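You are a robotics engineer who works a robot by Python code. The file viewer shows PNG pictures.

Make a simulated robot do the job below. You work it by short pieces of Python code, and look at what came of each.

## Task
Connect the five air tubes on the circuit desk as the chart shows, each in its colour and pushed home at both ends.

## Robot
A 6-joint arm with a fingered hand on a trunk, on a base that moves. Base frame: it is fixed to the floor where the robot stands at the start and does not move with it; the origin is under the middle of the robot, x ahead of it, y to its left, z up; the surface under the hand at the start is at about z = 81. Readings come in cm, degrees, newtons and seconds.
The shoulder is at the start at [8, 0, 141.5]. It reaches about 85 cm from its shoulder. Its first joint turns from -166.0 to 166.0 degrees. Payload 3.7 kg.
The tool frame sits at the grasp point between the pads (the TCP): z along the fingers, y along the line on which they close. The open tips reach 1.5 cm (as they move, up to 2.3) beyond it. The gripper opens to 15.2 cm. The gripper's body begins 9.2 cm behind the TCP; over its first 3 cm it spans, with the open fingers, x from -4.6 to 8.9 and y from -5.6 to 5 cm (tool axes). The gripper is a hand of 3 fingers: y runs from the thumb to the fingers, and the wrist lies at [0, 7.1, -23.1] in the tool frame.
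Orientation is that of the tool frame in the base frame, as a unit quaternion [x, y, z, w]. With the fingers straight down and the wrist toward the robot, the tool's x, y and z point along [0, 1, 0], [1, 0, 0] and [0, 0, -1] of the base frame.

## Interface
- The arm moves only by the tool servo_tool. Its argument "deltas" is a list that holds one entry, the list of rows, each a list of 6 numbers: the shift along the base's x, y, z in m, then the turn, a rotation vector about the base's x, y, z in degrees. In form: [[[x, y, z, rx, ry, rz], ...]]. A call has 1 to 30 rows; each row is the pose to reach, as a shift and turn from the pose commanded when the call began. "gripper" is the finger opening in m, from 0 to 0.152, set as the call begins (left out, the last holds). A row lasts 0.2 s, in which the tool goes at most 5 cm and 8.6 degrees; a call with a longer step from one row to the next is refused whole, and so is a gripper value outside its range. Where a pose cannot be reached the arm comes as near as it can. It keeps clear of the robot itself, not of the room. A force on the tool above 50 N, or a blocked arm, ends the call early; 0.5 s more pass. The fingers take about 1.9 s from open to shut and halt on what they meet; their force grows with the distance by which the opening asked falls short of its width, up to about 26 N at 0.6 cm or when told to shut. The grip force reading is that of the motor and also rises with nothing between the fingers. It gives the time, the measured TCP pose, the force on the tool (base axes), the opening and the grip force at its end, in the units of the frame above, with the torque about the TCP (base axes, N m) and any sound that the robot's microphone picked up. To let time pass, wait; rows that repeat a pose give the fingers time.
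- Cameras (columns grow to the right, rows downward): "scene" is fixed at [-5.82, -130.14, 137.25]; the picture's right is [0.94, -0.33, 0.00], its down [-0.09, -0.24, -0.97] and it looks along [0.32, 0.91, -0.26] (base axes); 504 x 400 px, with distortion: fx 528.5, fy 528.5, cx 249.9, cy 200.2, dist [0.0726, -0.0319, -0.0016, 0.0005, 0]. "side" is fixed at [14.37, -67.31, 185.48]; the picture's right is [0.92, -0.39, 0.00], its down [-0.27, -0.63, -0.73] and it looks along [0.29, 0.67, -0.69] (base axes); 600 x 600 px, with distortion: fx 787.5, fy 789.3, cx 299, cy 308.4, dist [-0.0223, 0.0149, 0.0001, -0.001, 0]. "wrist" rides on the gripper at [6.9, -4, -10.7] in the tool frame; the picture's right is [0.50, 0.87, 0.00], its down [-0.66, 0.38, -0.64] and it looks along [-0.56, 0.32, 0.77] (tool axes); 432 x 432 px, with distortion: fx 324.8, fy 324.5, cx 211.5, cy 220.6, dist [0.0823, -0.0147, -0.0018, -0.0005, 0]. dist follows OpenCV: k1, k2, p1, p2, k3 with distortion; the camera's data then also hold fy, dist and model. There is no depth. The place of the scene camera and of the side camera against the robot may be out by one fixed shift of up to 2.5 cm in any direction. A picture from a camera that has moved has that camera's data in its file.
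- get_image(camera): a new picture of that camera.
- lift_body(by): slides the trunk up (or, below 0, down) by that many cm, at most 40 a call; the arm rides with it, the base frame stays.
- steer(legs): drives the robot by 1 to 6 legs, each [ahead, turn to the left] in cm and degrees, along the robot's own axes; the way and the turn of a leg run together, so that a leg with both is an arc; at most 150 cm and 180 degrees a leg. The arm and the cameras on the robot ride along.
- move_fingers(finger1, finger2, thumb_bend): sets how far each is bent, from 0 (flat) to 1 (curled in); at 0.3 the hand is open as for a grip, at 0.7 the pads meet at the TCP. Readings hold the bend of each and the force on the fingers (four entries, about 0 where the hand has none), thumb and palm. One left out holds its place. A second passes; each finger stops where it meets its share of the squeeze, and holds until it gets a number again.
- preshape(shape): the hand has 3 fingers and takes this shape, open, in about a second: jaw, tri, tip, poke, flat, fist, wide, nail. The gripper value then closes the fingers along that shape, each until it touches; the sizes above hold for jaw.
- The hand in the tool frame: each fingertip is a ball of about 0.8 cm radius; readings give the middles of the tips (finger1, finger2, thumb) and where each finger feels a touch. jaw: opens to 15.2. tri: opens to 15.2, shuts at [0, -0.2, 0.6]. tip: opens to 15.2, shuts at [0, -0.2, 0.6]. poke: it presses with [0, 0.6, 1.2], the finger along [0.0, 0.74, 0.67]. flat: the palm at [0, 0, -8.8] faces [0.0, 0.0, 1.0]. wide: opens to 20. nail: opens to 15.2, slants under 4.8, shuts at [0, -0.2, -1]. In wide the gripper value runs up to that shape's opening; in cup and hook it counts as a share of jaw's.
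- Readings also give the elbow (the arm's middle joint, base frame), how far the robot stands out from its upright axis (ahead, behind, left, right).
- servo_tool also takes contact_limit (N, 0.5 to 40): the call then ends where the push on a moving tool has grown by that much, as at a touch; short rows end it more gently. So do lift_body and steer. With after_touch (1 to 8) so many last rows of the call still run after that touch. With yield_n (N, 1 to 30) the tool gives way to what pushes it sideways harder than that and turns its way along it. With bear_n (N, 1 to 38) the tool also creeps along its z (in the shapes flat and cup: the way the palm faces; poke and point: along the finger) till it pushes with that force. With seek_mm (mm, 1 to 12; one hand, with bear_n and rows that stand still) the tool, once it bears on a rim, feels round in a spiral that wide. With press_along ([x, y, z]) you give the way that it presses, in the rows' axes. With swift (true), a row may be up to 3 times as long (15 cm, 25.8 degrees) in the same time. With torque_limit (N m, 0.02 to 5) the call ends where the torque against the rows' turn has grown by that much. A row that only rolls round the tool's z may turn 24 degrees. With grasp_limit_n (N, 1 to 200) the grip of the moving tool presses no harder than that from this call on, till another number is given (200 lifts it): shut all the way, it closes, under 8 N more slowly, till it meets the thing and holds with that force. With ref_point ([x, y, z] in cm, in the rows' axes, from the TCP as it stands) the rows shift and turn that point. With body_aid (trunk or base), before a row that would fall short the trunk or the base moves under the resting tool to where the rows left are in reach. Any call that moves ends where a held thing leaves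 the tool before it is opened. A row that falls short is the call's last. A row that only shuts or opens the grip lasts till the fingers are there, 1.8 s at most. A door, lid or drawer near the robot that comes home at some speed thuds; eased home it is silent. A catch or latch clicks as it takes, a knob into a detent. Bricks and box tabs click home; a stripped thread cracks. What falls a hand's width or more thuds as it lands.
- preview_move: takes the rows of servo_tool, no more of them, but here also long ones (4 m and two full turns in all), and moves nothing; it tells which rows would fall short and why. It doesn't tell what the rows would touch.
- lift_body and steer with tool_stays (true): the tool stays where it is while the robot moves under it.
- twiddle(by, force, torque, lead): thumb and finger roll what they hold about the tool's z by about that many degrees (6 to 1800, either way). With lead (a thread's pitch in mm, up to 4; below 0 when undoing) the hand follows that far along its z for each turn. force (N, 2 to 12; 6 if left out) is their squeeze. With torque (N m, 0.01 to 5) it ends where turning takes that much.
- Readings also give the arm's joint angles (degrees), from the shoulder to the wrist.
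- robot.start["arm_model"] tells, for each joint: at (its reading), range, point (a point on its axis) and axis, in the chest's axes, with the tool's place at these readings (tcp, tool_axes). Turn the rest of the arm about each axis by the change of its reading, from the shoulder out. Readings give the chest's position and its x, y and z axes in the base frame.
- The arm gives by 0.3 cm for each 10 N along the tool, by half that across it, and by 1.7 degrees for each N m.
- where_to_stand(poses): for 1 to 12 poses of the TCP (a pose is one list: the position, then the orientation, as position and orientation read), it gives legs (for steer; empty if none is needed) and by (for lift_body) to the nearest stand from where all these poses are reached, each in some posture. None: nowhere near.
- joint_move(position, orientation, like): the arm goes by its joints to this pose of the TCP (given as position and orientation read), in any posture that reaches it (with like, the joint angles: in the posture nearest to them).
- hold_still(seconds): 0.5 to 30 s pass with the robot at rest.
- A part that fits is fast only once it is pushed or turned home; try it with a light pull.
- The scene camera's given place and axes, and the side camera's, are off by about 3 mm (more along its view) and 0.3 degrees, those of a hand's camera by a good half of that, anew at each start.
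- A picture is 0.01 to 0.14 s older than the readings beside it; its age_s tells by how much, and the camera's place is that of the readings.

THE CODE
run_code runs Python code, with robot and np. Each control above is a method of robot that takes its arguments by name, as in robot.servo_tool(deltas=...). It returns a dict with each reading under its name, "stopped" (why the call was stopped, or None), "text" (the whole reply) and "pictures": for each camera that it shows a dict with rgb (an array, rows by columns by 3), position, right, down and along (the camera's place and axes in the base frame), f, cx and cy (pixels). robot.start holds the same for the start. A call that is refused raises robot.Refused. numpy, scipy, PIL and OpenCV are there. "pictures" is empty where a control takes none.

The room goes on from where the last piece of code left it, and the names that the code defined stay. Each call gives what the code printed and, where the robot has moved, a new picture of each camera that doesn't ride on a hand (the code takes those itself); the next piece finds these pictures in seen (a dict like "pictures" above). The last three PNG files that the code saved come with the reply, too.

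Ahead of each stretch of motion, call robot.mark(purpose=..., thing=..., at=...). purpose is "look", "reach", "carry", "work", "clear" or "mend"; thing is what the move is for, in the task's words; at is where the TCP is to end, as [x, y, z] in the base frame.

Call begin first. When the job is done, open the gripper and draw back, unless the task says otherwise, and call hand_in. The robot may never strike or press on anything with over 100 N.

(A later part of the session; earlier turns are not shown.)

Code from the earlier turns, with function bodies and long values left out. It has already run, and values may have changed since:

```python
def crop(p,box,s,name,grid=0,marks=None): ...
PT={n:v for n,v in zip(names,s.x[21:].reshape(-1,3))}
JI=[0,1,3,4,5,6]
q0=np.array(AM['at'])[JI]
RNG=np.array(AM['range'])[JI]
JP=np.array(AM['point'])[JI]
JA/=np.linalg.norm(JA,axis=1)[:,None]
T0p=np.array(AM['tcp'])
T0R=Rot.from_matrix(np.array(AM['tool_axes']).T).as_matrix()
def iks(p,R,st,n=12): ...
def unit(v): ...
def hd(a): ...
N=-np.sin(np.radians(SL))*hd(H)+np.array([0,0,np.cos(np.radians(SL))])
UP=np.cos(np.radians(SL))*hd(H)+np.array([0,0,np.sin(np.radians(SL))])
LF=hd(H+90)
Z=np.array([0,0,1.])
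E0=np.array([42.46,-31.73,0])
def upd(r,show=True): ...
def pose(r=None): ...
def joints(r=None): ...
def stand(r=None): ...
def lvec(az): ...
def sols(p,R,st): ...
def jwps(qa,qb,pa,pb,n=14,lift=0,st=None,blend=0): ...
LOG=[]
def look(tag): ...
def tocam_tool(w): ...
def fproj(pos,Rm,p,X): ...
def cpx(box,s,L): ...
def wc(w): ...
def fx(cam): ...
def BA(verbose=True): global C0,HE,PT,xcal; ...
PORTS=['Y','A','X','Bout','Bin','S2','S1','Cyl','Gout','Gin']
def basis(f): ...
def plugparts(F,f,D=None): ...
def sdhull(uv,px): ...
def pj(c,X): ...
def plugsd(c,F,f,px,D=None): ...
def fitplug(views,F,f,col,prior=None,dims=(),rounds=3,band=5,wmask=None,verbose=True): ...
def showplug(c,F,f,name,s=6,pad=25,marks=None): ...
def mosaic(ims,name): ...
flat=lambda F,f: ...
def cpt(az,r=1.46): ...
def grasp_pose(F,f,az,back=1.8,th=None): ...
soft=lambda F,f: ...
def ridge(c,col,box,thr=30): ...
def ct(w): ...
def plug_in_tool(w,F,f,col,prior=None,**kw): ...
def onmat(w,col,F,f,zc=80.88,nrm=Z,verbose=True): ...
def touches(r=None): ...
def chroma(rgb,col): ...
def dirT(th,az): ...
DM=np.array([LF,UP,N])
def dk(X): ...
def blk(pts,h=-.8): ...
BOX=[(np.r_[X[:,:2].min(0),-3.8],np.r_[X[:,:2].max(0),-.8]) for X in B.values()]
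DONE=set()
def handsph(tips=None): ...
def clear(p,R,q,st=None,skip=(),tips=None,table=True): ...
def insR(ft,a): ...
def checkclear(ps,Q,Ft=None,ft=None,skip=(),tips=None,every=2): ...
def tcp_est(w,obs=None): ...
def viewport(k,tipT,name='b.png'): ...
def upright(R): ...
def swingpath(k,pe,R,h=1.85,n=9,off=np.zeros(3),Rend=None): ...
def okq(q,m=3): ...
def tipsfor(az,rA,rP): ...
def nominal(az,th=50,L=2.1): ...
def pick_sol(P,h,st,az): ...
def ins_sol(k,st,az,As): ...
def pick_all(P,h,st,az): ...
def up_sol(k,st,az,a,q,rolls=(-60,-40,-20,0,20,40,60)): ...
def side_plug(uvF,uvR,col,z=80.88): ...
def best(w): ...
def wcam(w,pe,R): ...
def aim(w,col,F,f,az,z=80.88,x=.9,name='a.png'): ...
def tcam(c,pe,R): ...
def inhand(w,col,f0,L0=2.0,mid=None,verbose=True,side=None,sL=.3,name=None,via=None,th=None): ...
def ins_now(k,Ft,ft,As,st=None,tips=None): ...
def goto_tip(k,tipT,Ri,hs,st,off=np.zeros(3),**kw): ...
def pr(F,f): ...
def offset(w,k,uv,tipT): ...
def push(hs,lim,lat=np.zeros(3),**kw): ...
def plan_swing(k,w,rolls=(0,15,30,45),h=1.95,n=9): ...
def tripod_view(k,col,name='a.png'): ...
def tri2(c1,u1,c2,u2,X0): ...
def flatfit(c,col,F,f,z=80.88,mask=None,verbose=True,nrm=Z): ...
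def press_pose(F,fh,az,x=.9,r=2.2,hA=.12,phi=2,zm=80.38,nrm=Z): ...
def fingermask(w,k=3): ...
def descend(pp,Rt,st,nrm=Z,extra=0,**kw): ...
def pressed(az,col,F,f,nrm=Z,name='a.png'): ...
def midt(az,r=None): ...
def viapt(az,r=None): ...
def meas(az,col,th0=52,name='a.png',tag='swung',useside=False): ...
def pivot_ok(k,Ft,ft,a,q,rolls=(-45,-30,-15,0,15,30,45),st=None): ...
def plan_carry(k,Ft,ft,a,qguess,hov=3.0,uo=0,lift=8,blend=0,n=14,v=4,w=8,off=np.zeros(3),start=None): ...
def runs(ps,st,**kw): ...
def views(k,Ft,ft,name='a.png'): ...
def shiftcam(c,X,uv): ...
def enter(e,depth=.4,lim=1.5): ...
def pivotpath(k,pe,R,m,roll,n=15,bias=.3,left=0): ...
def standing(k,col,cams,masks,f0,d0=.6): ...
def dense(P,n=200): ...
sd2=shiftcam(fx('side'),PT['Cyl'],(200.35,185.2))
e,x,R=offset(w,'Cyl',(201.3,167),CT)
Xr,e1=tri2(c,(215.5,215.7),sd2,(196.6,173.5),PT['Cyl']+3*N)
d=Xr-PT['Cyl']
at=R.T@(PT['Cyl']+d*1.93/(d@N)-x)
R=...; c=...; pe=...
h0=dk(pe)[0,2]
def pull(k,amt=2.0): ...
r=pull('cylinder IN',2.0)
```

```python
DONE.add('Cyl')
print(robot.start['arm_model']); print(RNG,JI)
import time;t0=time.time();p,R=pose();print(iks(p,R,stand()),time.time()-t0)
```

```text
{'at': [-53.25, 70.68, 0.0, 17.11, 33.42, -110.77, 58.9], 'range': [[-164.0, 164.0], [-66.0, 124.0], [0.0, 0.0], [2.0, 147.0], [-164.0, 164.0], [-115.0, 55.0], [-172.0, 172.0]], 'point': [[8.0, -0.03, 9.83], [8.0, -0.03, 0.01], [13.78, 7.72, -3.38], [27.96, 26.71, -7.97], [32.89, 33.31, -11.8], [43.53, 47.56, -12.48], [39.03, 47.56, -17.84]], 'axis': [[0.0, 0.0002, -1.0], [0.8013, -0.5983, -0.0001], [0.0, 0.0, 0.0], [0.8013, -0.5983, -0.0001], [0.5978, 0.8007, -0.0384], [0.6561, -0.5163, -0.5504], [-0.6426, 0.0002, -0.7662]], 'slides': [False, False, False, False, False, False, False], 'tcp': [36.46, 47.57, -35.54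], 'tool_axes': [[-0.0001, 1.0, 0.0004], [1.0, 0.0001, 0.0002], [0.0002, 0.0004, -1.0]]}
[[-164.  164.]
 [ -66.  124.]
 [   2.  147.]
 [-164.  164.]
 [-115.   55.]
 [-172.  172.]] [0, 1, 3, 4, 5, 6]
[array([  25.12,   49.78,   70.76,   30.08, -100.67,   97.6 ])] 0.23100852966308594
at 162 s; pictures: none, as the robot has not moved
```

```python
WRt=T0R.T@(JP[4]-T0p);A6t=T0R.T@JA[5];SH=np.array([8,-.03,0.01])
_e=unit(np.r_[(JP[4]-SH)[:2],0]);_E=np.array([(JP[2]-SH)@_e,(JP[2]-SH)[2]]);_W=np.array([(JP[4]-SH)@_e,(JP[4]-SH)[2]])-_E
L1,L2=np.linalg.norm(_E),np.linalg.norm(_W);a1_0=np.arctan2(_E[1],_E[0]);a2_0=np.arctan2(_W[1],_W[0])-a1_0;az0=np.arctan2(_e[1],_e[0])
def rodv(a,t):
    a=np.asarray(a,float)/np.linalg.norm(a);K=np.array([[0,-a[2],a[1]],[a[2],0,-a[0]],[-a[1],a[0],0]]);t=np.asarray(t)[...,None,None]
    return np.eye(3)+np.sin(t)*K+(1-np.cos(t))*(K@K)
def _ang(ax,u,v):
    u=u-(u@ax)[...,None]*ax;v=v-(v@ax)[...,None]*ax;return np.arctan2(np.cross(u,v)@ax,(u*v).sum(-1))
wrap=lambda a:(a+180)%360-180
def fik(p,R,sh,flip=False):
    "p,R world pose; sh (n,3) shoulder places; returns joints with j1 for heading 0, nan when out of reach"
    sh=np.atleast_2d(sh);d=p+R@WRt-sh;az=np.arctan2(d[:,1],d[:,0]);rr=np.hypot(d[:,0],d[:,1]);D=np.hypot(rr,d[:,2])
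    with np.errstate(invalid='ignore'):
        a2=np.arccos((D**2-L1**2-L2**2)/(2*L1*L2))
    a1=np.arctan2(d[:,2],rr)-np.arctan2(L2*np.sin(a2),L1+L2*np.cos(a2))
    d1,d2,d3=-(az-az0),a1-a1_0,a2-a2_0
    M=rodv(JA[0],d1)@rodv(JA[1],d2)@rodv(JA[2],d3);G=np.swapaxes(M,1,2)@(R@T0R.T)
    w4,w5,w6=[unit(a) for a in JA[3:6]];v=G@w6;c45=w4@w5;x=np.cross(w4,w5)
    al=(c45*(w5@w6)-v@w4)/(c45**2-1);be=(c45*(v@w4)-w5@w6)/(c45**2-1);g=np.sqrt(np.maximum(1-al**2-be**2-2*al*be*c45,0)/(x@x))
    sg=np.sign(w6@x)*(-1 if flip else 1);z=al[:,None]*w4+be[:,None]*w5+sg*g[:,None]*x
    d5=_ang(w5,np.broadcast_to(w6,z.shape),z);d4=_ang(w4,z,v);G6=np.swapaxes(rodv(w4,d4)@rodv(w5,d5),1,2)@G
    d6=_ang(w6,np.broadcast_to(w5,z.shape),G6@w5)
    return wrap(np.degrees(np.c_[d1,d2,d3,d4,d5,d6])+q0)
def shoulder(st=None):
    st=st or stand();return np.array([st[0],st[1],st[3]])+8*hd(st[2])
t0=time.time();print(fik(p,R,shoulder()),joints(),stand(),shoulder(),L1,L2,time.time()-t0)
print(fik(p,R,shoulder(),True))
```

```text
[[ -44.39   49.79   70.72   30.09 -100.67   97.58]] [  24.9   49.5   71.5   29.9 -101.1   97.9] (5.34, 14.37, np.float64(69.53179979095071), 126.44) [  8.14  21.86 126.44] 34.309030753402 26.409988474777563 0.0028076171875
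[[ -44.39   49.79   70.72 -149.91  100.66  -82.42]]
at 162 s; pictures: none, as the robot has not moved
```

```python
BOX[2]=(BOX[2][0],np.array([24.25,-5.55,-.8]))
def nominal(az,th=58,L=1.95): f=dirT(th,az+180);return .62*lvec(az)+np.array([0,0,.8])+L*f,f
def qok(Q,m=4):
    with np.errstate(invalid='ignore'): return (Q[:,2]>22)&(Q[:,2]<140)&(Q[:,1]<120)&(np.abs(Q[:,3])<164-m)&(Q[:,4]>-115+m)&(Q[:,4]<55-m)&(np.abs(Q[:,5])<172-m)
def seq_ok(ps,sh,flip=False):
    ok=np.ones(len(sh),bool);prev=None;Qs=[]
    for p,R in ps:
        Q=fik(p,R,sh,flip);ok&=qok(Q)
        if prev is not None:
            with np.errstate(invalid='ignore'): ok&=np.abs(Q-prev)[:,3:].max(1)<45
        prev=Q;Qs.append(Q)
    return ok,Qs
def pickposes(F,h,az,z=80.88):
    p,R=press_pose(np.array([F[0],F[1],z]),hd(h),az,r=2.0,zm=z-.5);return [(p+5*Z,R),(p,R)]
def insposes(k,az,a,roll,th=58):
    F0,f0=nominal(az,th);R=insR(f0,a);m=F0-1.95*f0;p=PT[k]+.65*N-R@F0
    return [(p+2*N,R),(p,R)]+pivotpath(k,p,R,m,roll,n=6)
gs,gd,gz=np.meshgrid(np.arange(10,101,5.),np.arange(6,37,5.),np.arange(118,147,4.),indexing='ij');GS=gs.shape
SHG=E0[:2]+np.outer(gs.ravel(),LF[:2])-np.outer(gd.ravel(),hd(13)[:2]);SHG=np.c_[SHG,gz.ravel()]
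print('now s,d',(shoulder()[:2]-E0[:2])@LF[:2],-(shoulder()[:2]-E0[:2])@hd(13)[:2])
AZN={90:'B',330:'F1',210:'F2'}
def hand_clear(k,az,a,done,th=58):
    global DONE
    old=DONE;DONE=set(done);F0,f0=nominal(az,th);R=insR(f0,a);p=PT[k]+.55*N-R@F0
    Cn,Rr=handsph(tipsfor(az,1.6,1.25));X=p+Cn@R.T;D=dk(X);out=[]
    for i,(lo,hi) in enumerate(BOX): out.append(((np.linalg.norm(np.maximum(np.maximum(lo-D,D-hi),0),axis=1)-Rr).min(),'box%d'%i))
    for kk,c,r,h in [(kk,dk(PT[kk])[0],.75,(5 if kk in DONE else 0)) for kk in PORTS if kk!=k]+[('gbtn',np.array([42,7.2,0]),2,.8),('bbtn',np.array([22.2,-8,0]),2,.8)]:
        e=np.maximum(np.linalg.norm(D[:,:2]-c[:2],axis=1)-r,0);out.append(((np.hypot(e,np.maximum(D[:,2]-h,0))-Rr).min(),kk))
    DONE=old;return min(out)
order=[('X',[]),('Gout',['X']),('S1',[]),('Gin',['X','Gout','S1']),('Y',['X']),('Bout',['X','Y']),('Bin',['X','Y','Bout']),('S2',['S1','Bin','Bout','Gin','Gout'])]
INS={}
for k,dn in order:
    for az in(90,330,210):
        good=[]
        for a in range(90,331,15):
            cl=hand_clear(k,az,a,dn+['A','Cyl'])
            if cl[0]<.5: continue
            ok=np.zeros(len(SHG),bool)
            for ro in(-45,-30,-15,0,15,30,45): ok|=seq_ok(insposes(k,az,a,ro),SHG)[0]
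            INS[k,az,a]=ok;good.append((a,int(ok.sum())))
        print(k,AZN[az],good)
```

```text
now s,d 59.942179321805156 21.3865805237469
X B []
X F1 []
X F2 []
Gout B [(165, 201), (180, 150), (195, 97), (240, 149), (255, 199), (315, 166), (330, 121)]
Gout F1 [(165, 261), (180, 307), (195, 369), (240, 362), (255, 240), (315, 0), (330, 0)]
Gout F2 [(165, 193), (180, 305), (195, 390), (240, 348), (255, 351), (315, 186), (330, 92)]
S1 B []
S1 F1 []
S1 F2 []
Gin B []
Gin F1 []
Gin F2 []
Y B [(330, 210)]
Y F1 [(330, 0)]
Y F2 [(330, 149)]
Bout B []
Bout F1 []
Bout F2 []
Bin B []
Bin F1 []
Bin F2 []
S2 B []
S2 F1 []
S2 F2 []
at 162 s; pictures: none, as the robot has not moved
```

```python
for th in(58,52):
  print('theta',th)
  for k,dn in order:
    print(' ',k,[(a,round(float(hand_clear(k,90,a,dn+['A','Cyl'],th)[0]),1),hand_clear(k,90,a,dn+['A','Cyl'],th)[1]) for a in range(105,271,15)])
crop(LOG[-1],(60,130,330,330),4,'a.png',10)
```

```text
theta 58
  X [(105, 0.4, 'box3'), (120, 0.4, 'box3'), (135, 0.3, 'box2'), (150, -0.1, 'Bout'), (165, 0.2, 'box2'), (180, 0.3, 'box3'), (195, 0.0, 'A'), (210, -0.5, 'A'), (225, -0.5, 'A'), (240, -0.2, 'A'), (255, -0.8, 'A'), (270, -1.2, 'A')]
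  Gout [(105, -0.6, 'gbtn'), (120, 0.3, 'box1'), (135, 0.3, 'box1'), (150, 0.5, 'box1'), (165, 0.5, 'box1'), (180, 0.5, 'box1'), (195, 0.5, 'box1'), (210, 0.5, 'box1'), (225, 0.3, 'box1'), (240, 0.5, 'box1'), (255, 0.5, 'box1'), (270, -0.7, 'Cyl')]
  S1 [(105, 0.4, 'box0'), (120, 0.4, 'box0'), (135, 0.3, 'box0'), (150, 0.4, 'box0'), (165, 0.4, 'box0'), (180, 0.4, 'box0'), (195, 0.4, 'box0'), (210, 0.4, 'box0'), (225, 0.2, 'box0'), (240, 0.2, 'box0'), (255, 0.1, 'S2'), (270, -0.5, 'S2')]
  Gin [(105, -1.2, 'gbtn'), (120, -0.9, 'gbtn'), (135, 0.2, 'gbtn'), (150, 0.5, 'box1'), (165, 0.5, 'box1'), (180, 0.5, 'box1'), (195, -1.8, 'S1'), (210, -0.5, 'Gout'), (225, -0.4, 'Gout'), (240, -0.1, 'Gout'), (255, -0.8, 'Gout'), (270, -1.2, 'Gout')]
  Y [(105, -0.8, 'A'), (120, -0.1, 'A'), (135, -0.4, 'A'), (150, -0.5, 'A'), (165, 0.0, 'A'), (180, 0.5, 'box3'), (195, 0.5, 'box3'), (210, 0.4, 'box3'), (225, 0.3, 'box3'), (240, 0.5, 'box3'), (255, 0.5, 'box3'), (270, 0.5, 'box3')]
  Bout [(105, -0.8, 'bbtn'), (120, 0.2, 'box2'), (135, 0.2, 'box2'), (150, 0.4, 'box2'), (165, 0.4, 'box2'), (180, 0.4, 'box2'), (195, 0.4, 'box2'), (210, 0.4, 'box2'), (225, 0.3, 'box2'), (240, 0.4, 'box2'), (255, 0.4, 'box2'), (270, 0.5, 'box2')]
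  Bin [(105, -1.2, 'bbtn'), (120, -1.1, 'bbtn'), (135, -0.0, 'bbtn'), (150, 0.4, 'box2'), (165, 0.4, 'box2'), (180, 0.4, 'box2'), (195, 0.0, 'Bout'), (210, -0.4, 'Bout'), (225, -0.5, 'Bout'), (240, -0.1, 'Bout'), (255, -0.8, 'Bout'), (270, -1.2, 'Bout')]
  S2 [(105, -0.1, 'S1'), (120, 0.2, 'box0'), (135, 0.2, 'box0'), (150, 0.4, 'box0'), (165, 0.4, 'box0'), (180, 0.4, 'box0'), (195, 0.4, 'box0'), (210, 0.4, 'box0'), (225, 0.2, 'box0'), (240, 0.2, 'box0'), (255, 0.3, 'box0'), (270, 0.4, 'box0')]
theta 52
  X [(105, 0.6, 'box3'), (120, 0.6, 'box3'), (135, 0.6, 'box3'), (150, 0.4, 'Bout'), (165, 0.6, 'box3'), (180, 0.6, 'box3'), (195, -0.1, 'A'), (210, -0.4, 'A'), (225, -0.3, 'A'), (240, 0.2, 'A'), (255, -0.8, 'A'), (270, -1.2, 'A')]
  Gout [(105, -0.2, 'gbtn'), (120, 0.7, 'Gin'), (135, 0.7, 'box1'), (150, 0.8, 'box1'), (165, 0.8, 'box1'), (180, 0.8, 'box1'), (195, 0.8, 'box1'), (210, 0.8, 'box1'), (225, 0.8, 'box1'), (240, 0.8, 'box1'), (255, 0.8, 'box1'), (270, 0.1, 'Cyl')]
  S1 [(105, 0.6, 'box0'), (120, 0.6, 'box0'), (135, 0.6, 'box0'), (150, 0.6, 'box0'), (165, 0.6, 'box0'), (180, 0.6, 'box0'), (195, 0.6, 'box0'), (210, 0.6, 'box0'), (225, 0.6, 'box0'), (240, 0.6, 'box0'), (255, 0.6, 'box0'), (270, 0.3, 'S2')]
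  Gin [(105, -0.9, 'gbtn'), (120, -0.8, 'gbtn'), (135, 0.3, 'gbtn'), (150, 0.7, 'box1'), (165, 0.7, 'box1'), (180, 0.6, 'Gout'), (195, -0.8, 'S1'), (210, -0.4, 'Gout'), (225, -0.2, 'Gout'), (240, 0.3, 'Gout'), (255, -0.8, 'Gout'), (270, -1.2, 'Gout')]
  Y [(105, -0.8, 'A'), (120, 0.3, 'A'), (135, -0.2, 'A'), (150, -0.4, 'A'), (165, -0.0, 'A'), (180, 0.6, 'A'), (195, 0.7, 'box3'), (210, 0.7, 'box3'), (225, 0.7, 'box3'), (240, 0.7, 'box3'), (255, 0.7, 'box3'), (270, 0.7, 'box3')]
  Bout [(105, -0.4, 'bbtn'), (120, 0.6, 'box2'), (135, 0.7, 'box2'), (150, 0.7, 'box2'), (165, 0.7, 'box2'), (180, 0.7, 'box2'), (195, 0.7, 'box2'), (210, 0.7, 'box2'), (225, 0.7, 'box2'), (240, 0.7, 'box2'), (255, 0.7, 'box2'), (270, 0.7, 'box2')]
  Bin [(105, -1.0, 'bbtn'), (120, -1.0, 'bbtn'), (135, -0.0, 'bbtn'), (150, 0.6, 'box2'), (165, 0.6, 'box2'), (180, 0.6, 'Bout'), (195, -0.0, 'Bout'), (210, -0.3, 'Bout'), (225, -0.2, 'Bout'), (240, 0.3, 'Bout'), (255, -0.8, 'Bout'), (270, -1.2, 'Bout')]
  S2 [(105, -0.0, 'S1'), (120, 0.6, 'box0'), (135, 0.7, 'box0'), (150, 0.7, 'box0'), (165, 0.7, 'box0'), (180, 0.7, 'box0'), (195, 0.7, 'box0'), (210, 0.7, 'box0'), (225, 0.7, 'box0'), (240, 0.7, 'box0'), (255, 0.7, 'box0'), (270, 0.7, 'box0')]
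at 162 s; pictures: a.png
```

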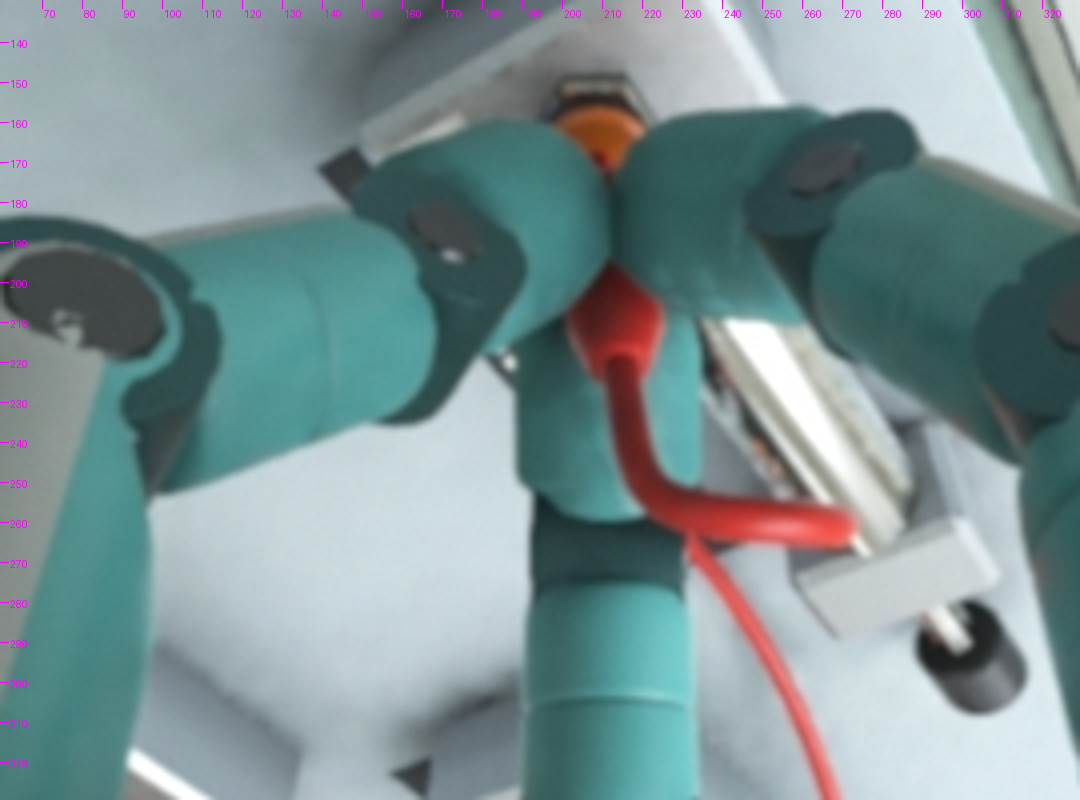

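```python
UOK={'X':[120,135,165,180],'Gout':[135,150,165,180,195,210],'S1':[120,135,150,165,180,195,210],'Gin':[150,165,180],'Y':[180,195,210,225,240],'Bout':[135,150,165,180,195,210,240,270],'Bin':[150,165,180],'S2':[135,150,165,180,195,210,240,270]}
INS={}
for k in UOK:
    for az in(90,330,210):
        for a in UOK[k]:
            ok=np.zeros(len(SHG),bool)
            for ro in(-45,-30,-15,0,15,30,45): ok|=seq_ok(insposes(k,az,a,ro),SHG)[0]
            INS[k,az,a]=ok
def anyins(k,az): return np.any([INS[k,az,a] for a in UOK[k]],0).reshape(GS)
def showmap(items):
    print(' '*4+''.join('%-24s'%n for n,_ in items))
    for i in range(GS[0]):
        print('%3d '%gs[i,0,0]+''.join(' '.join(('%d%d'%(np.where(M[i,j])[0][[0,-1]][0],np.where(M[i,j])[0][-1]) if M[i,j].any() else '..') for j in range(GS[1]))+'  | ' for _,M in items))
print('cols d=6..36; digits = lowest/highest z index, z=118+4*i')
for az in(90,330,210):
    print(AZN[az]);showmap([(k,anyins(k,az)) for k in('X','Y','Bout','Bin')]);showmap([(k,anyins(k,az)) for k in('Gout','Gin','S1','S2')])
```

```text
10 .. .. .. .. .. .. ..  | 04 03 02 .. .. .. ..  | .. .. .. .. .. .. ..  | .. .. .. .. .. .. ..  | 
 15 .. .. .. .. .. .. ..  | 06 06 05 03 01 .. ..  | .. .. .. .. .. .. ..  | .. .. .. .. .. .. ..  | 
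 20 00 00 00 .. .. .. ..  | 07 07 06 05 04 02 ..  | 03 02 01 .. .. .. ..  | .. .. .. .. .. .. ..  | 
 25 02 02 02 01 01 .. ..  | 07 07 07 06 05 04 02  | 05 05 04 03 01 .. ..  | .. .. .. .. .. .. ..  | 
 30 04 04 03 03 02 02 ..  | 07 07 07 07 06 05 04  | 07 06 06 05 04 03 00  | 00 00 00 00 .. .. ..  | 
 35 05 05 05 04 04 03 02  | 07 07 07 07 07 06 05  | 07 07 07 06 05 05 03  | 02 02 02 02 01 01 ..  | 
 40 06 06 06 05 05 04 03  | 27 17 07 07 07 06 05  | 07 07 07 07 06 05 04  | 03 03 03 03 03 02 02  | 
 45 07 07 06 06 06 05 03  | 27 27 17 07 07 06 06  | 07 07 07 07 07 06 05  | 04 04 04 04 04 04 03  | 
 50 07 07 07 07 05 05 04  | 37 37 27 07 07 07 06  | 07 07 07 07 07 06 06  | 05 05 05 05 05 04 04  | 
 55 17 07 07 06 06 05 05  | 47 47 37 17 07 07 06  | 07 07 07 07 07 07 06  | 06 06 06 06 06 05 05  | 
 60 37 17 07 07 07 06 05  | 57 47 37 27 07 07 06  | 27 17 07 07 07 07 06  | 17 07 07 06 06 05 05  | 
 65 37 27 17 07 06 07 06  | 57 47 37 27 07 07 06  | 37 27 27 07 07 07 06  | 27 17 07 07 06 06 05  | 
 70 47 37 27 07 07 07 06  | .. 47 37 17 07 07 06  | 47 37 27 17 07 07 06  | 37 37 27 07 07 06 06  | 
 75 57 47 27 07 07 07 06  | .. 47 37 17 07 07 06  | .. 47 47 27 07 07 06  | 47 47 37 27 17 06 06  | 
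 80 57 47 37 17 07 07 06  | .. 47 27 17 07 06 06  | .. 57 47 37 17 07 06  | .. 47 47 37 17 07 06  | 
 85 57 47 37 17 07 07 06  | .. 35 27 07 06 06 05  | .. 57 47 37 27 07 06  | .. 57 47 37 27 17 06  | 
 90 57 37 27 17 07 07 06  | .. 23 17 06 06 05 04  | .. 57 37 27 27 07 06  | .. .. 47 37 27 07 06  | 
 95 47 37 27 07 07 07 06  | .. 12 06 06 05 04 04  | .. .. 37 27 17 07 06  | .. .. 37 27 27 07 06  | 
100 37 27 17 07 06 06 05  | .. 01 05 05 04 04 03  | .. 37 27 17 07 07 06  | .. .. 37 27 17 07 06  | 
    Gout                    Gin                     S1                      S2                      
 10 .. .. .. .. .. .. ..  | .. .. .. .. .. .. ..  | .. .. .. .. .. .. ..  | .. .. .. .. .. .. ..  | 
 15 .. .. .. .. .. .. ..  | .. .. .. .. .. .. ..  | .. .. .. .. .. .. ..  | .. .. .. .. .. .. ..  | 
 20 .. .. .. .. .. .. ..  | .. .. .. .. .. .. ..  | .. .. .. .. .. .. ..  | .. .. .. .. .. .. ..  | 
 25 .. .. .. .. .. .. ..  | .. .. .. .. .. .. ..  | .. .. .. .. .. .. ..  | .. .. .. .. .. .. ..  | 
 30 .. .. .. .. .. .. ..  | .. .. .. .. .. .. ..  | .. .. .. .. .. .. ..  | .. .. .. .. .. .. ..  | 
 35 .. .. .. .. .. .. ..  | .. .. .. .. .. .. ..  | .. .. .. .. .. .. ..  | .. .. .. .. .. .. ..  | 
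 40 .. .. .. .. .. .. ..  | .. .. .. .. .. .. ..  | .. .. .. .. .. .. ..  | 02 02 00 .. .. .. ..  | 
 45 05 03 00 .. .. .. ..  | .. .. .. .. .. .. ..  | .. .. .. .. .. .. ..  | 05 05 04 03 01 .. ..  | 
 50 05 04 04 02 .. .. ..  | 02 01 00 .. .. .. ..  | 03 03 02 00 .. .. ..  | 07 06 06 05 04 03 ..  | 
 55 06 06 05 03 02 .. ..  | 03 03 02 02 .. .. ..  | 05 04 04 03 02 01 ..  | 07 07 07 06 05 05 03  | 
 60 07 06 05 05 04 02 ..  | 05 04 04 03 02 .. ..  | 05 05 05 04 04 03 01  | 07 07 07 07 06 05 04  | 
 65 07 06 06 07 06 04 02  | 06 05 05 04 04 03 ..  | 06 06 05 05 05 03 02  | 07 07 07 07 07 06 05  | 
 70 07 07 07 07 06 05 03  | 07 06 06 05 05 03 01  | 07 07 06 06 05 04 04  | 07 07 07 07 07 06 06  | 
 75 07 07 07 07 07 06 04  | 07 07 07 06 05 04 03  | 07 07 07 06 05 06 05  | 07 07 07 07 07 07 06  | 
 80 17 07 07 07 07 06 05  | 17 07 07 06 05 05 04  | 07 07 07 07 07 06 06  | 27 17 07 07 07 07 06  | 
 85 27 17 07 07 07 06 05  | 17 17 07 07 06 05 04  | 27 07 07 07 07 07 06  | 37 27 17 07 07 07 06  | 
 90 37 17 17 07 07 06 06  | 27 27 17 07 06 05 05  | 37 27 07 07 07 07 06  | 47 37 27 17 07 07 06  | 
 95 47 27 17 07 07 07 06  | 47 27 27 07 07 06 06  | 47 37 27 17 07 07 06  | .. 47 37 27 07 07 06  | 
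100 47 37 27 07 07 07 06  | 47 37 27 07 07 07 06  | 47 47 37 17 07 07 06  | .. 57 47 37 17 07 06  | 
F2
    X                       Y                       Bout                    Bin                     
 10 .. .. .. .. .. .. ..  | 04 03 01 .. .. .. ..  | .. .. .. .. .. .. ..  | .. .. .. .. .. .. ..  | 
 15 .. .. .. .. .. .. ..  | 05 05 04 03 01 .. ..  | .. .. .. .. .. .. ..  | .. .. .. .. .. .. ..  | 
 20 .. .. .. .. .. .. ..  | 06 06 06 05 03 02 ..  | 02 02 00 .. .. .. ..  | .. .. .. .. .. .. ..  | 
 25 .. .. .. .. .. .. ..  | 07 07 06 06 05 04 01  | 05 04 04 03 01 .. ..  | .. .. .. .. .. .. ..  | 
 30 .. .. .. .. .. .. ..  | 07 07 07 07 06 05 03  | 06 05 05 04 04 02 ..  | .. .. .. .. .. .. ..  | 
 35 .. .. 00 01 00 .. ..  | 07 07 07 07 06 05 04  | 07 06 06 05 05 05 03  | .. .. .. .. .. .. ..  | 
 40 .. .. 02 02 02 01 ..  | 07 07 07 07 07 06 05  | 07 07 06 06 06 05 04  | .. .. .. .. .. .. ..  | 
 45 .. 00 03 04 03 02 01  | 27 17 07 07 07 06 05  | 07 07 07 07 07 06 05  | .. .. .. .. 01 00 ..  | 
 50 .. 01 05 05 04 04 03  | 37 27 17 07 07 06 06  | 07 07 07 07 07 06 05  | .. .. .. 00 02 02 01  | 
 55 .. 12 06 06 05 05 04  | 47 37 27 07 07 07 06  | 27 07 07 07 07 06 05  | .. .. .. 01 04 03 02  | 
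 60 .. 23 17 06 06 05 05  | 47 37 27 17 07 07 06  | 37 27 17 07 07 06 06  | .. .. .. 02 05 04 03  | 
 65 .. 37 27 07 06 06 05  | 57 47 37 17 07 07 06  | 37 37 27 17 07 07 06  | .. .. .. 06 05 05 04  | 
 70 .. 47 27 17 07 06 06  | 57 47 37 17 07 07 06  | 57 57 37 27 07 07 06  | .. .. .. 16 06 06 05  | 
 75 .. 47 37 27 07 07 06  | 57 47 27 07 07 07 06  | .. 57 37 27 17 07 06  | .. .. .. 27 16 06 06  | 
 80 .. 47 37 27 07 07 06  | 47 37 27 07 07 07 06  | .. 57 47 27 17 07 06  | .. .. .. 27 17 06 06  | 
 85 57 47 37 27 07 07 06  | 37 27 17 07 06 06 06  | .. 57 47 37 17 07 06  | .. .. 47 37 17 07 06  | 
 90 57 47 37 27 07 07 06  | 27 17 07 07 07 06 05  | .. 47 47 27 07 07 06  | .. .. 47 37 27 07 06  | 
 95 47 47 37 17 07 07 06  | 17 07 07 06 06 05 05  | 47 47 37 27 07 07 06  | .. .. 47 37 27 07 06  | 
100 37 37 27 07 07 07 06  | 07 07 07 07 06 05 04  | 37 37 27 17 07 07 06  | 57 47 47 37 27 07 06  | 
    Gout                    Gin                     S1                      S2                      
 10 .. .. .. .. .. .. ..  | .. .. .. .. .. .. ..  | .. .. .. .. .. .. ..  | .. .. .. .. .. .. ..  | 
 15 .. .. .. .. .. .. ..  | .. .. .. .. .. .. ..  | .. .. .. .. .. .. ..  | .. .. .. .. .. .. ..  | 
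 20 .. .. .. .. .. .. ..  | .. .. .. .. .. .. ..  | .. .. .. .. .. .. ..  | .. .. .. .. .. .. ..  | 
 25 .. .. .. .. .. .. ..  | .. .. .. .. .. .. ..  | .. .. .. .. .. .. ..  | .. .. .. .. .. .. ..  | 
 30 .. .. .. .. .. .. ..  | .. .. .. .. .. .. ..  | .. .. .. .. .. .. ..  | .. .. .. .. .. .. ..  | 
 35 .. .. .. .. .. .. ..  | .. .. .. .. .. .. ..  | .. .. .. .. .. .. ..  | .. .. .. .. .. .. ..  | 
 40 .. .. .. .. .. .. ..  | .. .. .. .. .. .. ..  | .. .. .. .. .. .. ..  | 02 01 00 .. .. .. ..  | 
 45 01 00 .. .. .. .. ..  | .. .. .. .. .. .. ..  | .. .. .. .. .. .. ..  | 04 04 03 02 01 .. ..  | 
 50 03 03 02 00 .. .. ..  | .. .. .. .. .. .. ..  | .. .. .. .. .. .. ..  | 06 05 05 04 03 02 ..  | 
 55 04 04 04 03 02 .. ..  | .. .. .. .. .. .. ..  | 01 01 01 01 00 .. ..  | 07 06 06 05 05 04 03  | 
 60 06 05 05 04 04 02 ..  | .. .. .. .. .. .. ..  | 02 03 03 02 02 01 01  | 07 06 06 06 06 05 04  | 
 65 06 06 06 05 05 04 01  | .. 02 02 01 .. .. ..  | 04 04 04 04 03 03 02  | 07 07 07 07 07 06 05  | 
 70 07 07 07 06 05 05 03  | 01 04 03 03 02 00 ..  | 05 05 05 05 04 04 03  | 07 07 07 07 07 06 05  | 
 75 07 07 07 07 06 05 04  | 02 05 05 04 03 02 01  | 06 06 06 05 05 05 04  | 17 07 07 07 07 06 05  | 
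 80 17 07 07 07 07 06 05  | 13 06 06 05 04 03 02  | 14 06 06 06 06 05 05  | 37 27 17 07 07 06 06  | 
 85 27 17 07 07 07 06 05  | 15 07 06 06 05 04 03  | 22 27 07 07 06 06 06  | 37 37 27 17 07 07 06  | 
 90 37 27 07 07 07 06 05  | 37 17 07 07 06 05 04  | .. 37 27 17 07 06 06  | 57 47 37 27 07 07 06  | 
 95 47 37 17 07 07 06 06  | 37 27 07 07 06 06 05  | .. 37 37 17 07 07 06  | .. 57 37 27 17 07 06  | 
100 47 37 17 07 07 07 06  | 47 37 17 07 07 06 05  | .. .. 37 27 17 07 06  | .. 57 47 37 17 07 06  |
at 162 s; pictures: none, as the robot has not moved
```

```python
PK={'Y1':((51.4,30),86),'Y2':((56.4,-.4),66),'B1':((41.4,10.8),115),'B2':((67.5,-10),-7),'Y1s':((52,22),-60),'Y2s':((52,12),-78),'B2s':((48,26),-65),'B1s':((29,46),-77)}
PKO={}
for az in(90,330,210):
    for n,(F,h) in PK.items(): PKO[n,az]=seq_ok(pickposes(F,h,az),SHG)[0].reshape(GS)
    print(AZN[az]);showmap([(n,PKO[n,az]) for n in list(PK)[:4]]);showmap([(n,PKO[n,az]) for n in list(PK)[4:]])
```

```text
10 22 .. .. .. .. .. ..  | 77 67 57 47 35 14 01  | 57 47 37 27 17 06 05  | .. .. .. .. .. .. ..  | 
 15 44 23 11 .. .. .. ..  | 67 57 57 47 36 15 02  | 57 47 37 27 17 07 06  | .. .. .. .. .. .. ..  | 
 20 46 35 24 02 .. .. ..  | 57 57 47 37 27 15 03  | 57 47 37 27 27 17 07  | .. .. .. .. .. .. ..  | 
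 25 57 46 35 14 02 .. ..  | 47 47 37 37 27 15 04  | 47 37 37 27 27 17 07  | .. 77 .. .. .. .. ..  | 
 30 57 47 36 25 03 01 ..  | 37 37 37 27 17 06 04  | 57 47 37 27 27 17 07  | 77 .. .. .. .. .. ..  | 
 35 57 47 37 26 05 03 ..  | 37 37 27 27 17 06 04  | 57 57 47 27 27 17 07  | 77 66 .. .. .. .. ..  | 
 40 57 47 37 27 05 04 01  | 27 27 27 17 07 05 04  | 57 57 47 37 17 17 07  | 67 56 44 .. .. .. ..  | 
 45 47 37 37 27 06 04 02  | 27 27 17 17 07 05 03  | .. .. .. 77 57 47 37  | 56 45 33 .. .. .. ..  | 
 50 37 37 27 17 07 05 03  | 27 17 17 07 06 05 02  | 57 57 .. .. .. .. ..  | 45 34 .. .. .. .. ..  | 
 55 37 37 27 17 07 05 03  | 17 17 07 07 05 04 01  | 47 47 37 77 .. .. ..  | 24 12 .. .. .. .. ..  | 
 60 37 27 27 17 07 05 04  | 27 07 07 06 05 03 ..  | 47 37 27 37 47 77 ..  | 12 00 .. .. .. .. ..  | 
 65 27 27 17 17 07 05 03  | 57 07 06 05 03 01 ..  | 37 27 27 17 17 37 47  | 00 .. .. .. .. .. ..  | 
 70 27 17 17 07 07 05 03  | .. 26 05 04 01 .. ..  | 37 27 17 17 07 07 06  | .. .. .. .. .. .. ..  | 
 75 27 17 17 07 06 05 03  | .. 55 03 01 .. .. ..  | 27 27 17 07 07 06 05  | .. .. .. .. .. .. ..  | 
 80 .. 37 17 07 06 04 02  | .. .. 01 .. .. .. ..  | 27 17 07 07 06 05 03  | .. .. .. .. .. .. ..  | 
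 85 .. .. 57 16 05 03 01  | .. .. .. .. .. .. ..  | 17 06 06 05 04 03 01  | .. .. .. .. .. .. ..  | 
 90 .. .. .. 56 04 02 ..  | .. .. .. .. .. .. ..  | 05 05 04 03 02 00 ..  | .. .. .. .. .. .. ..  | 
 95 .. .. .. .. .. 00 ..  | .. .. .. .. .. .. ..  | 03 03 02 01 .. .. ..  | .. .. .. .. .. .. ..  | 
100 56 .. .. .. .. .. ..  | .. .. .. .. .. .. ..  | 00 .. .. .. .. .. ..  | .. .. .. .. .. .. ..  | 
    Y1s                     Y2s                     B2s                     B1s                     
 10 44 .. .. .. .. .. ..  | 67 56 55 .. .. .. ..  | 33 .. .. .. .. .. ..  | .. .. .. .. .. .. ..  | 
 15 .. .. .. .. .. .. ..  | 67 67 66 .. .. .. ..  | 55 .. .. .. .. .. ..  | .. .. .. .. .. .. ..  | 
 20 .. .. .. .. .. .. ..  | 77 77 .. .. .. .. ..  | 66 55 .. .. .. .. ..  | .. .. .. .. .. .. ..  | 
 25 77 .. .. .. .. .. ..  | .. .. 77 .. .. .. ..  | 77 66 .. .. .. .. ..  | 03 02 00 .. .. .. ..  | 
 30 .. .. .. .. .. .. ..  | .. .. .. .. .. .. ..  | 77 77 .. .. .. .. ..  | 15 14 13 02 .. .. ..  | 
 35 .. .. .. .. .. .. ..  | .. .. .. .. .. .. ..  | .. .. .. .. .. .. ..  | 26 36 35 24 22 00 ..  | 
 40 .. .. .. .. .. .. ..  | .. .. .. .. .. .. ..  | .. .. .. .. .. .. ..  | 47 47 46 45 44 .. ..  | 
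 45 .. .. .. .. .. .. ..  | .. .. .. .. .. .. ..  | .. .. .. .. .. .. ..  | 47 57 57 56 55 44 ..  | 
 50 .. .. .. .. .. .. ..  | .. .. .. .. .. .. ..  | .. .. .. .. .. .. ..  | 57 67 67 67 66 55 ..  | 
 55 .. .. .. .. .. .. ..  | .. .. .. .. .. .. ..  | .. .. .. .. .. .. ..  | 67 67 77 77 77 66 ..  | 
 60 .. .. .. .. .. .. ..  | .. .. .. .. .. .. ..  | .. .. .. .. .. .. ..  | 67 77 77 .. 77 .. ..  | 
 65 .. .. .. .. .. .. ..  | .. .. .. .. .. .. ..  | .. .. .. .. .. .. ..  | 77 .. .. .. .. .. ..  | 
 70 .. .. .. .. .. .. ..  | .. .. .. .. .. .. ..  | .. .. .. .. .. .. ..  | .. .. .. .. .. .. ..  | 
 75 .. .. .. .. .. .. ..  | .. .. .. .. .. .. ..  | .. .. .. .. .. .. ..  | .. .. .. .. .. .. ..  | 
 80 .. .. .. .. .. .. ..  | .. .. .. .. .. .. ..  | .. .. .. .. .. .. ..  | .. .. .. .. .. .. ..  | 
 85 .. .. .. .. .. .. ..  | .. .. .. .. .. .. ..  | .. .. .. .. .. .. ..  | .. .. .. .. .. .. ..  | 
 90 .. .. .. .. .. .. ..  | .. .. .. .. .. .. ..  | .. .. .. .. .. .. ..  | .. .. .. .. .. .. ..  | 
 95 .. .. .. .. .. .. ..  | .. .. .. .. .. .. ..  | .. .. .. .. .. .. ..  | .. .. .. .. .. .. ..  | 
100 .. .. .. .. .. .. ..  | .. .. .. .. .. .. ..  | .. .. .. .. .. .. ..  | .. .. .. .. .. .. ..  | 
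F2
    Y1                      Y2                      B1                      B2                      
 10 .. .. .. .. .. .. ..  | .. .. .. .. .. .. ..  | .. .. .. .. .. .. ..  | 57 57 47 35 23 .. ..  | 
 15 .. .. .. .. .. .. ..  | .. .. .. .. .. .. ..  | .. .. .. .. .. .. ..  | 67 67 56 45 23 .. ..  | 
 20 .. .. .. .. .. .. ..  | .. .. .. .. .. .. ..  | .. .. .. .. .. .. ..  | 77 67 56 45 .. .. ..  | 
 25 .. .. .. .. .. .. ..  | .. .. .. .. .. .. ..  | .. .. .. .. .. .. ..  | 77 77 66 44 .. .. ..  | 
 30 .. .. .. .. .. .. ..  | .. .. .. .. .. .. ..  | .. .. .. .. .. .. ..  | .. .. .. .. .. .. ..  | 
 35 .. .. .. .. .. .. ..  | .. .. .. .. .. .. ..  | .. .. .. .. .. .. ..  | 77 .. .. .. .. .. ..  | 
 40 .. .. .. .. .. .. ..  | .. .. .. .. .. .. ..  | .. .. .. .. .. .. ..  | .. .. .. .. .. .. ..  | 
 45 .. .. .. .. .. .. ..  | .. .. .. .. .. .. ..  | .. .. .. .. .. .. ..  | .. .. .. .. .. .. ..  | 
 50 .. .. .. .. .. .. ..  | .. .. .. .. .. .. ..  | .. .. .. .. .. .. ..  | .. .. .. .. .. .. ..  | 
 55 .. .. .. .. .. .. ..  | .. .. .. .. .. .. ..  | 77 77 .. .. 77 .. ..  | .. .. .. .. .. .. ..  | 
 60 .. .. .. .. .. .. ..  | .. .. .. .. .. .. ..  | 67 77 77 77 67 66 ..  | .. .. .. .. .. .. ..  | 
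 65 .. .. .. .. .. .. ..  | .. .. .. .. .. .. ..  | 57 67 67 67 66 55 ..  | .. .. .. .. .. .. ..  | 
 70 .. .. .. .. .. .. ..  | .. .. .. .. .. .. ..  | 57 57 57 57 56 44 ..  | .. .. .. .. .. .. ..  | 
 75 .. .. .. .. .. .. ..  | .. .. .. .. .. .. ..  | 47 47 47 46 45 33 ..  | .. .. .. .. .. .. ..  | 
 80 .. .. .. .. .. .. ..  | .. .. .. .. .. .. ..  | 37 37 36 35 23 11 ..  | .. .. .. .. .. .. ..  | 
 85 77 .. .. .. .. .. ..  | .. .. .. .. .. .. ..  | 26 26 25 13 01 .. ..  | .. .. .. .. .. .. ..  | 
 90 66 .. .. .. .. .. ..  | .. .. .. .. .. .. ..  | 05 04 03 01 .. .. ..  | .. .. .. .. .. .. ..  | 
 95 .. .. .. .. .. .. ..  | .. .. .. .. .. .. ..  | 03 02 00 .. .. .. ..  | .. .. .. .. .. .. ..  | 
100 .. .. .. .. .. .. ..  | .. .. .. .. .. .. ..  | 00 .. .. .. .. .. ..  | .. .. .. .. .. .. ..  | 
    Y1s                     Y2s                     B2s                     B1s                     
 10 57 .. .. .. .. .. ..  | 17 17 37 57 .. .. ..  | 06 05 24 .. .. .. ..  | .. .. .. .. .. .. ..  | 
 15 .. .. .. .. 44 02 ..  | 27 47 77 .. .. .. ..  | 07 37 66 .. .. .. ..  | .. .. .. .. .. .. ..  | 
 20 .. .. .. 56 05 03 00  | 47 .. .. .. .. .. ..  | 37 67 .. .. .. .. ..  | 01 01 00 .. .. .. ..  | 
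 25 .. .. 47 07 06 04 02  | .. .. .. .. 77 46 14  | 57 .. .. .. .. 44 02  | 04 04 03 02 01 .. ..  | 
 30 .. 37 07 07 06 05 03  | .. .. 57 37 17 06 05  | .. .. .. .. 37 05 03  | 06 06 05 04 04 02 00  | 
 35 27 17 17 07 07 05 03  | 47 27 17 17 07 07 05  | .. .. 67 27 07 06 04  | 17 07 07 06 05 04 03  | 
 40 37 27 17 17 07 06 04  | 47 27 27 17 07 07 05  | .. 37 17 17 07 06 05  | 27 17 07 07 07 06 05  | 
 45 37 27 27 17 07 06 04  | 47 27 27 17 07 07 05  | 47 27 17 17 07 07 05  | 27 27 17 07 07 27 46  | 
 50 37 27 27 17 07 06 04  | 37 27 27 17 07 06 05  | 47 27 27 17 07 07 05  | 27 27 27 17 27 57 77  | 
 55 37 37 27 27 17 06 04  | 37 37 27 17 07 06 04  | 47 27 27 17 17 07 05  | 37 27 27 37 67 .. ..  | 
 60 47 37 37 27 17 05 03  | 47 37 27 17 07 05 03  | 37 37 27 27 17 07 05  | 47 47 37 67 .. .. ..  | 
 65 47 47 37 27 16 05 03  | 47 37 27 17 06 04 02  | 47 37 37 27 17 06 05  | 57 47 77 .. .. .. 67  | 
 70 57 47 37 27 16 04 01  | 47 37 27 16 05 03 01  | 47 47 37 27 17 06 04  | 57 .. .. .. 47 27 17  | 
 75 57 47 37 26 15 03 00  | 47 37 26 05 04 02 ..  | 57 47 37 27 16 05 03  | .. 57 57 47 27 17 17  | 
 80 57 47 36 25 03 01 ..  | 36 26 15 04 02 .. ..  | 57 47 37 27 16 04 02  | 57 57 57 47 27 27 17  | 
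 85 57 46 35 14 02 .. ..  | 35 24 03 01 .. .. ..  | 57 47 37 26 15 03 00  | 57 57 47 37 27 27 17  | 
 90 55 35 23 02 .. .. ..  | 23 02 00 .. .. .. ..  | 57 47 36 25 03 01 ..  | 57 47 47 37 37 27 17  | 
 95 44 23 11 .. .. .. ..  | 00 .. .. .. .. .. ..  | 56 45 24 13 01 .. ..  | 67 57 47 37 37 27 17  | 
100 .. .. .. .. .. .. ..  | .. .. .. .. .. .. ..  | 44 33 12 00 .. .. ..  | 67 57 57 47 37 27 17  |
at 162 s; pictures: none, as the robot has not moved
```

```python
def showmap(items,lo=25,hi=90):
    print(' '*4+''.join('%-23s'%n for n,_ in items))
    for i in range(GS[0]):
        if lo<=gs[i,0,0]<=hi: print('%3d '%gs[i,0,0]+''.join(' '.join(('%d%d'%(np.where(M[i,j])[0][[0,-1]][0],np.where(M[i,j])[0][-1]) if M[i,j].any() else '..') for j in range(GS[1]))+' | ' for _,M in items))
az=90
showmap([(k,anyins(k,az)) for k in('X','Y','Bout','Bin')]);showmap([(k,anyins(k,az)) for k in('Gout','Gin','S1','S2')],45,100)
showmap([(n,PKO[n,az]) for n in list(PK)[:4]],10,80);showmap([(n,PKO[n,az]) for n in list(PK)[4:]],25,100)
```

```text
X                      Y                      Bout                   Bin                    
 25 02 02 .. .. .. .. .. | 37 27 26 15 03 .. .. | 01 .. .. .. .. .. .. | .. .. .. .. .. .. .. | 
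 30 15 04 04 02 .. .. .. | 47 47 37 26 15 03 .. | 05 04 03 01 .. .. .. | .. .. .. .. .. .. .. | 
 35 16 06 06 05 03 .. .. | 57 47 47 37 37 15 01 | 07 06 05 05 03 01 .. | 02 02 02 02 .. .. .. | 
 40 27 17 07 06 06 03 .. | 57 57 57 47 47 36 14 | 17 17 07 06 05 04 02 | 04 04 04 04 03 01 .. | 
 45 37 37 27 07 07 05 03 | 57 57 57 57 47 37 25 | 37 27 27 17 07 06 04 | 26 26 16 05 05 04 02 | 
 50 47 37 37 27 07 06 05 | 67 67 67 57 47 37 26 | 47 37 37 27 17 07 06 | 37 37 27 27 16 06 04 | 
 55 57 47 37 27 17 07 06 | 67 67 67 57 47 37 27 | 47 47 37 37 27 17 07 | 47 37 37 27 27 17 06 | 
 60 57 47 47 37 27 17 06 | 77 67 57 57 47 37 27 | 57 47 47 37 37 27 17 | 47 47 37 37 37 27 17 | 
 65 57 47 47 37 37 27 07 | 57 57 57 47 47 37 27 | 57 47 47 37 37 27 27 | 57 47 47 37 37 37 27 | 
 70 57 47 47 47 37 27 17 | 57 47 47 47 47 37 27 | 57 47 47 47 37 37 27 | 57 47 47 47 37 37 27 | 
 75 57 47 47 47 37 37 17 | 57 47 47 47 37 37 27 | 57 57 47 47 37 37 27 | 57 47 47 47 47 47 37 | 
 80 57 47 47 47 47 37 27 | 57 47 47 47 37 27 17 | 67 57 47 47 37 37 27 | 57 57 47 47 47 47 37 | 
 85 57 57 57 47 47 37 27 | 57 47 47 37 37 27 07 | 67 57 47 47 37 37 27 | 67 57 57 57 57 47 47 | 
 90 77 67 57 57 47 37 27 | 57 47 47 37 27 17 06 | 67 57 47 47 37 37 27 | 77 77 67 67 67 57 47 | 
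    Gout                   Gin                    S1                     S2                     
 45 .. .. .. .. .. .. .. | .. .. .. .. .. .. .. | .. .. .. .. .. .. .. | 00 .. .. .. .. .. .. | 
 50 03 00 .. .. .. .. .. | .. .. .. .. .. .. .. | .. .. .. .. .. .. .. | 04 04 03 01 .. .. .. | 
 55 06 05 03 .. .. .. .. | 03 01 .. .. .. .. .. | 03 02 01 .. .. .. .. | 06 06 05 04 03 00 .. | 
 60 17 07 06 04 .. .. .. | 05 05 03 .. .. .. .. | 06 05 04 03 01 .. .. | 17 17 07 06 05 04 01 | 
 65 27 17 07 06 04 .. .. | 27 16 06 04 .. .. .. | 17 07 06 06 04 03 .. | 37 27 17 17 07 05 04 | 
 70 37 37 27 07 06 03 .. | 37 27 17 06 04 .. .. | 27 17 07 07 06 05 03 | 47 37 37 27 17 07 05 | 
 75 47 37 37 27 07 05 .. | 47 37 37 17 06 03 .. | 37 37 27 17 07 06 05 | 47 47 37 37 27 17 07 | 
 80 57 47 37 37 17 06 03 | 57 47 37 37 17 05 00 | 47 47 37 27 17 07 06 | 57 47 47 37 37 27 17 | 
 85 57 47 47 37 27 17 04 | 57 57 47 37 27 16 03 | 47 47 37 37 27 17 07 | 57 47 47 37 37 27 27 | 
 90 57 57 47 47 37 27 05 | 57 57 57 47 37 27 05 | 57 47 47 37 27 27 17 | 57 47 47 47 37 37 27 | 
 95 57 57 57 47 37 27 06 | 57 57 57 47 47 27 15 | 57 47 47 37 37 27 17 | 57 57 47 47 37 37 27 | 
100 57 57 57 47 47 37 16 | 67 67 57 57 47 37 15 | 57 57 47 37 37 37 27 | 67 57 47 47 37 37 27 | 
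    Y1                     Y2                     B1                     B2                     
 10 06 05 03 01 .. .. .. | 27 17 17 07 07 06 04 | 27 27 27 27 17 06 04 | 17 17 07 07 06 04 01 | 
 15 07 06 05 03 01 .. .. | 37 27 17 17 07 06 04 | 27 27 27 27 27 26 15 | 17 17 07 07 06 04 01 | 
 20 07 07 06 05 03 00 .. | 37 27 27 17 07 06 04 | 37 37 37 37 37 37 25 | 37 27 27 17 06 04 01 | 
 25 07 07 07 06 04 02 .. | 37 37 27 17 17 06 04 | 47 47 47 47 47 47 36 | .. .. 67 57 36 24 01 | 
 30 17 07 07 06 05 03 .. | 47 37 37 27 17 06 04 | 57 57 57 57 57 47 46 | .. .. .. .. .. .. .. | 
 35 17 17 17 07 05 04 01 | 47 47 37 27 17 05 03 | 67 67 67 67 67 57 56 | 67 .. .. .. .. .. .. | 
 40 27 27 17 07 06 04 01 | 57 47 47 37 16 05 03 | .. .. 77 77 77 67 56 | 27 47 67 .. .. .. .. | 
 45 37 27 27 17 06 04 02 | 67 57 47 37 25 04 01 | .. .. .. .. 77 67 55 | 07 07 16 35 .. .. .. | 
 50 37 37 37 27 16 04 02 | 67 57 47 36 14 03 .. | .. .. .. .. .. .. .. | 07 06 05 04 02 .. .. | 
 55 47 47 37 27 16 04 02 | 67 57 46 35 13 01 .. | .. .. .. .. .. .. .. | 06 05 04 02 .. .. .. | 
 60 57 57 47 37 26 04 01 | 66 56 45 23 01 .. .. | .. .. .. .. .. .. .. | 05 04 02 00 .. .. .. | 
 65 67 57 57 47 25 13 01 | 55 44 33 11 .. .. .. | .. .. .. .. .. .. .. | 03 02 .. .. .. .. .. | 
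 70 77 67 57 46 35 13 .. | .. .. .. .. .. .. .. | .. .. .. .. .. .. .. | 01 .. .. .. .. .. .. | 
 75 77 67 57 45 34 11 .. | .. .. .. .. .. .. .. | .. .. .. .. .. .. .. | .. .. .. .. .. .. .. | 
 80 77 67 56 44 22 .. .. | .. .. .. .. .. .. .. | .. .. .. .. .. .. .. | .. .. .. .. .. .. .. | 
    Y1s                    Y2s                    B2s                    B1s                    
 25 77 66 55 44 22 .. .. | .. .. 77 66 .. .. .. | .. .. .. .. .. .. .. | .. .. .. .. .. .. .. | 
 30 77 77 66 45 33 11 .. | .. .. 77 66 55 33 .. | .. 77 66 55 .. .. .. | .. .. .. .. .. .. .. | 
 35 77 67 57 46 34 12 .. | .. 77 77 67 56 34 11 | .. 77 77 66 44 .. .. | .. .. .. .. .. .. .. | 
 40 77 67 57 47 35 13 01 | 77 67 67 57 46 34 12 | .. 77 67 57 45 33 11 | .. .. .. .. .. .. .. | 
 45 67 57 57 47 36 14 02 | 67 67 57 57 46 35 12 | 77 77 67 57 46 34 12 | .. .. .. .. .. .. .. | 
 50 57 47 47 37 26 15 02 | 57 57 47 47 36 25 02 | 77 67 57 57 46 35 13 | .. .. .. .. .. .. .. | 
 55 47 47 37 27 26 05 03 | 47 47 37 37 26 15 02 | 67 57 57 47 37 25 03 | .. .. .. .. .. .. .. | 
 60 37 37 27 27 16 05 03 | 37 37 27 27 16 04 02 | 47 47 47 37 37 16 04 | .. .. .. .. .. .. .. | 
 65 27 27 27 17 06 05 02 | 27 27 27 17 05 04 01 | 37 37 37 37 27 16 04 | .. .. .. .. .. 77 66 | 
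 70 27 27 17 07 06 04 02 | 17 17 17 06 05 03 00 | 37 37 27 27 17 05 04 | .. .. .. .. 77 77 67 | 
 75 17 17 07 07 06 04 01 | 17 07 07 06 04 02 .. | 27 27 27 17 07 05 03 | .. .. .. 77 77 67 57 | 
 80 17 07 07 06 05 03 00 | 07 07 06 05 03 00 .. | 27 17 17 07 06 05 03 | .. 77 77 67 67 67 57 | 
 85 07 07 07 06 04 02 .. | 07 06 05 03 01 .. .. | 17 17 07 07 06 04 02 | 57 57 57 57 57 57 47 | 
 90 07 07 06 05 03 00 .. | 06 05 03 01 .. .. .. | 07 07 07 06 05 03 00 | 57 47 47 47 47 47 37 | 
 95 17 06 05 03 01 .. .. | 04 03 01 .. .. .. .. | 07 07 06 05 04 01 .. | 57 47 37 37 37 37 27 | 
100 25 04 03 01 .. .. .. | 02 00 .. .. .. .. .. | 07 06 05 04 02 .. .. | 47 47 27 37 27 27 27 |
at 162 s; pictures: none, as the robot has not moved
```

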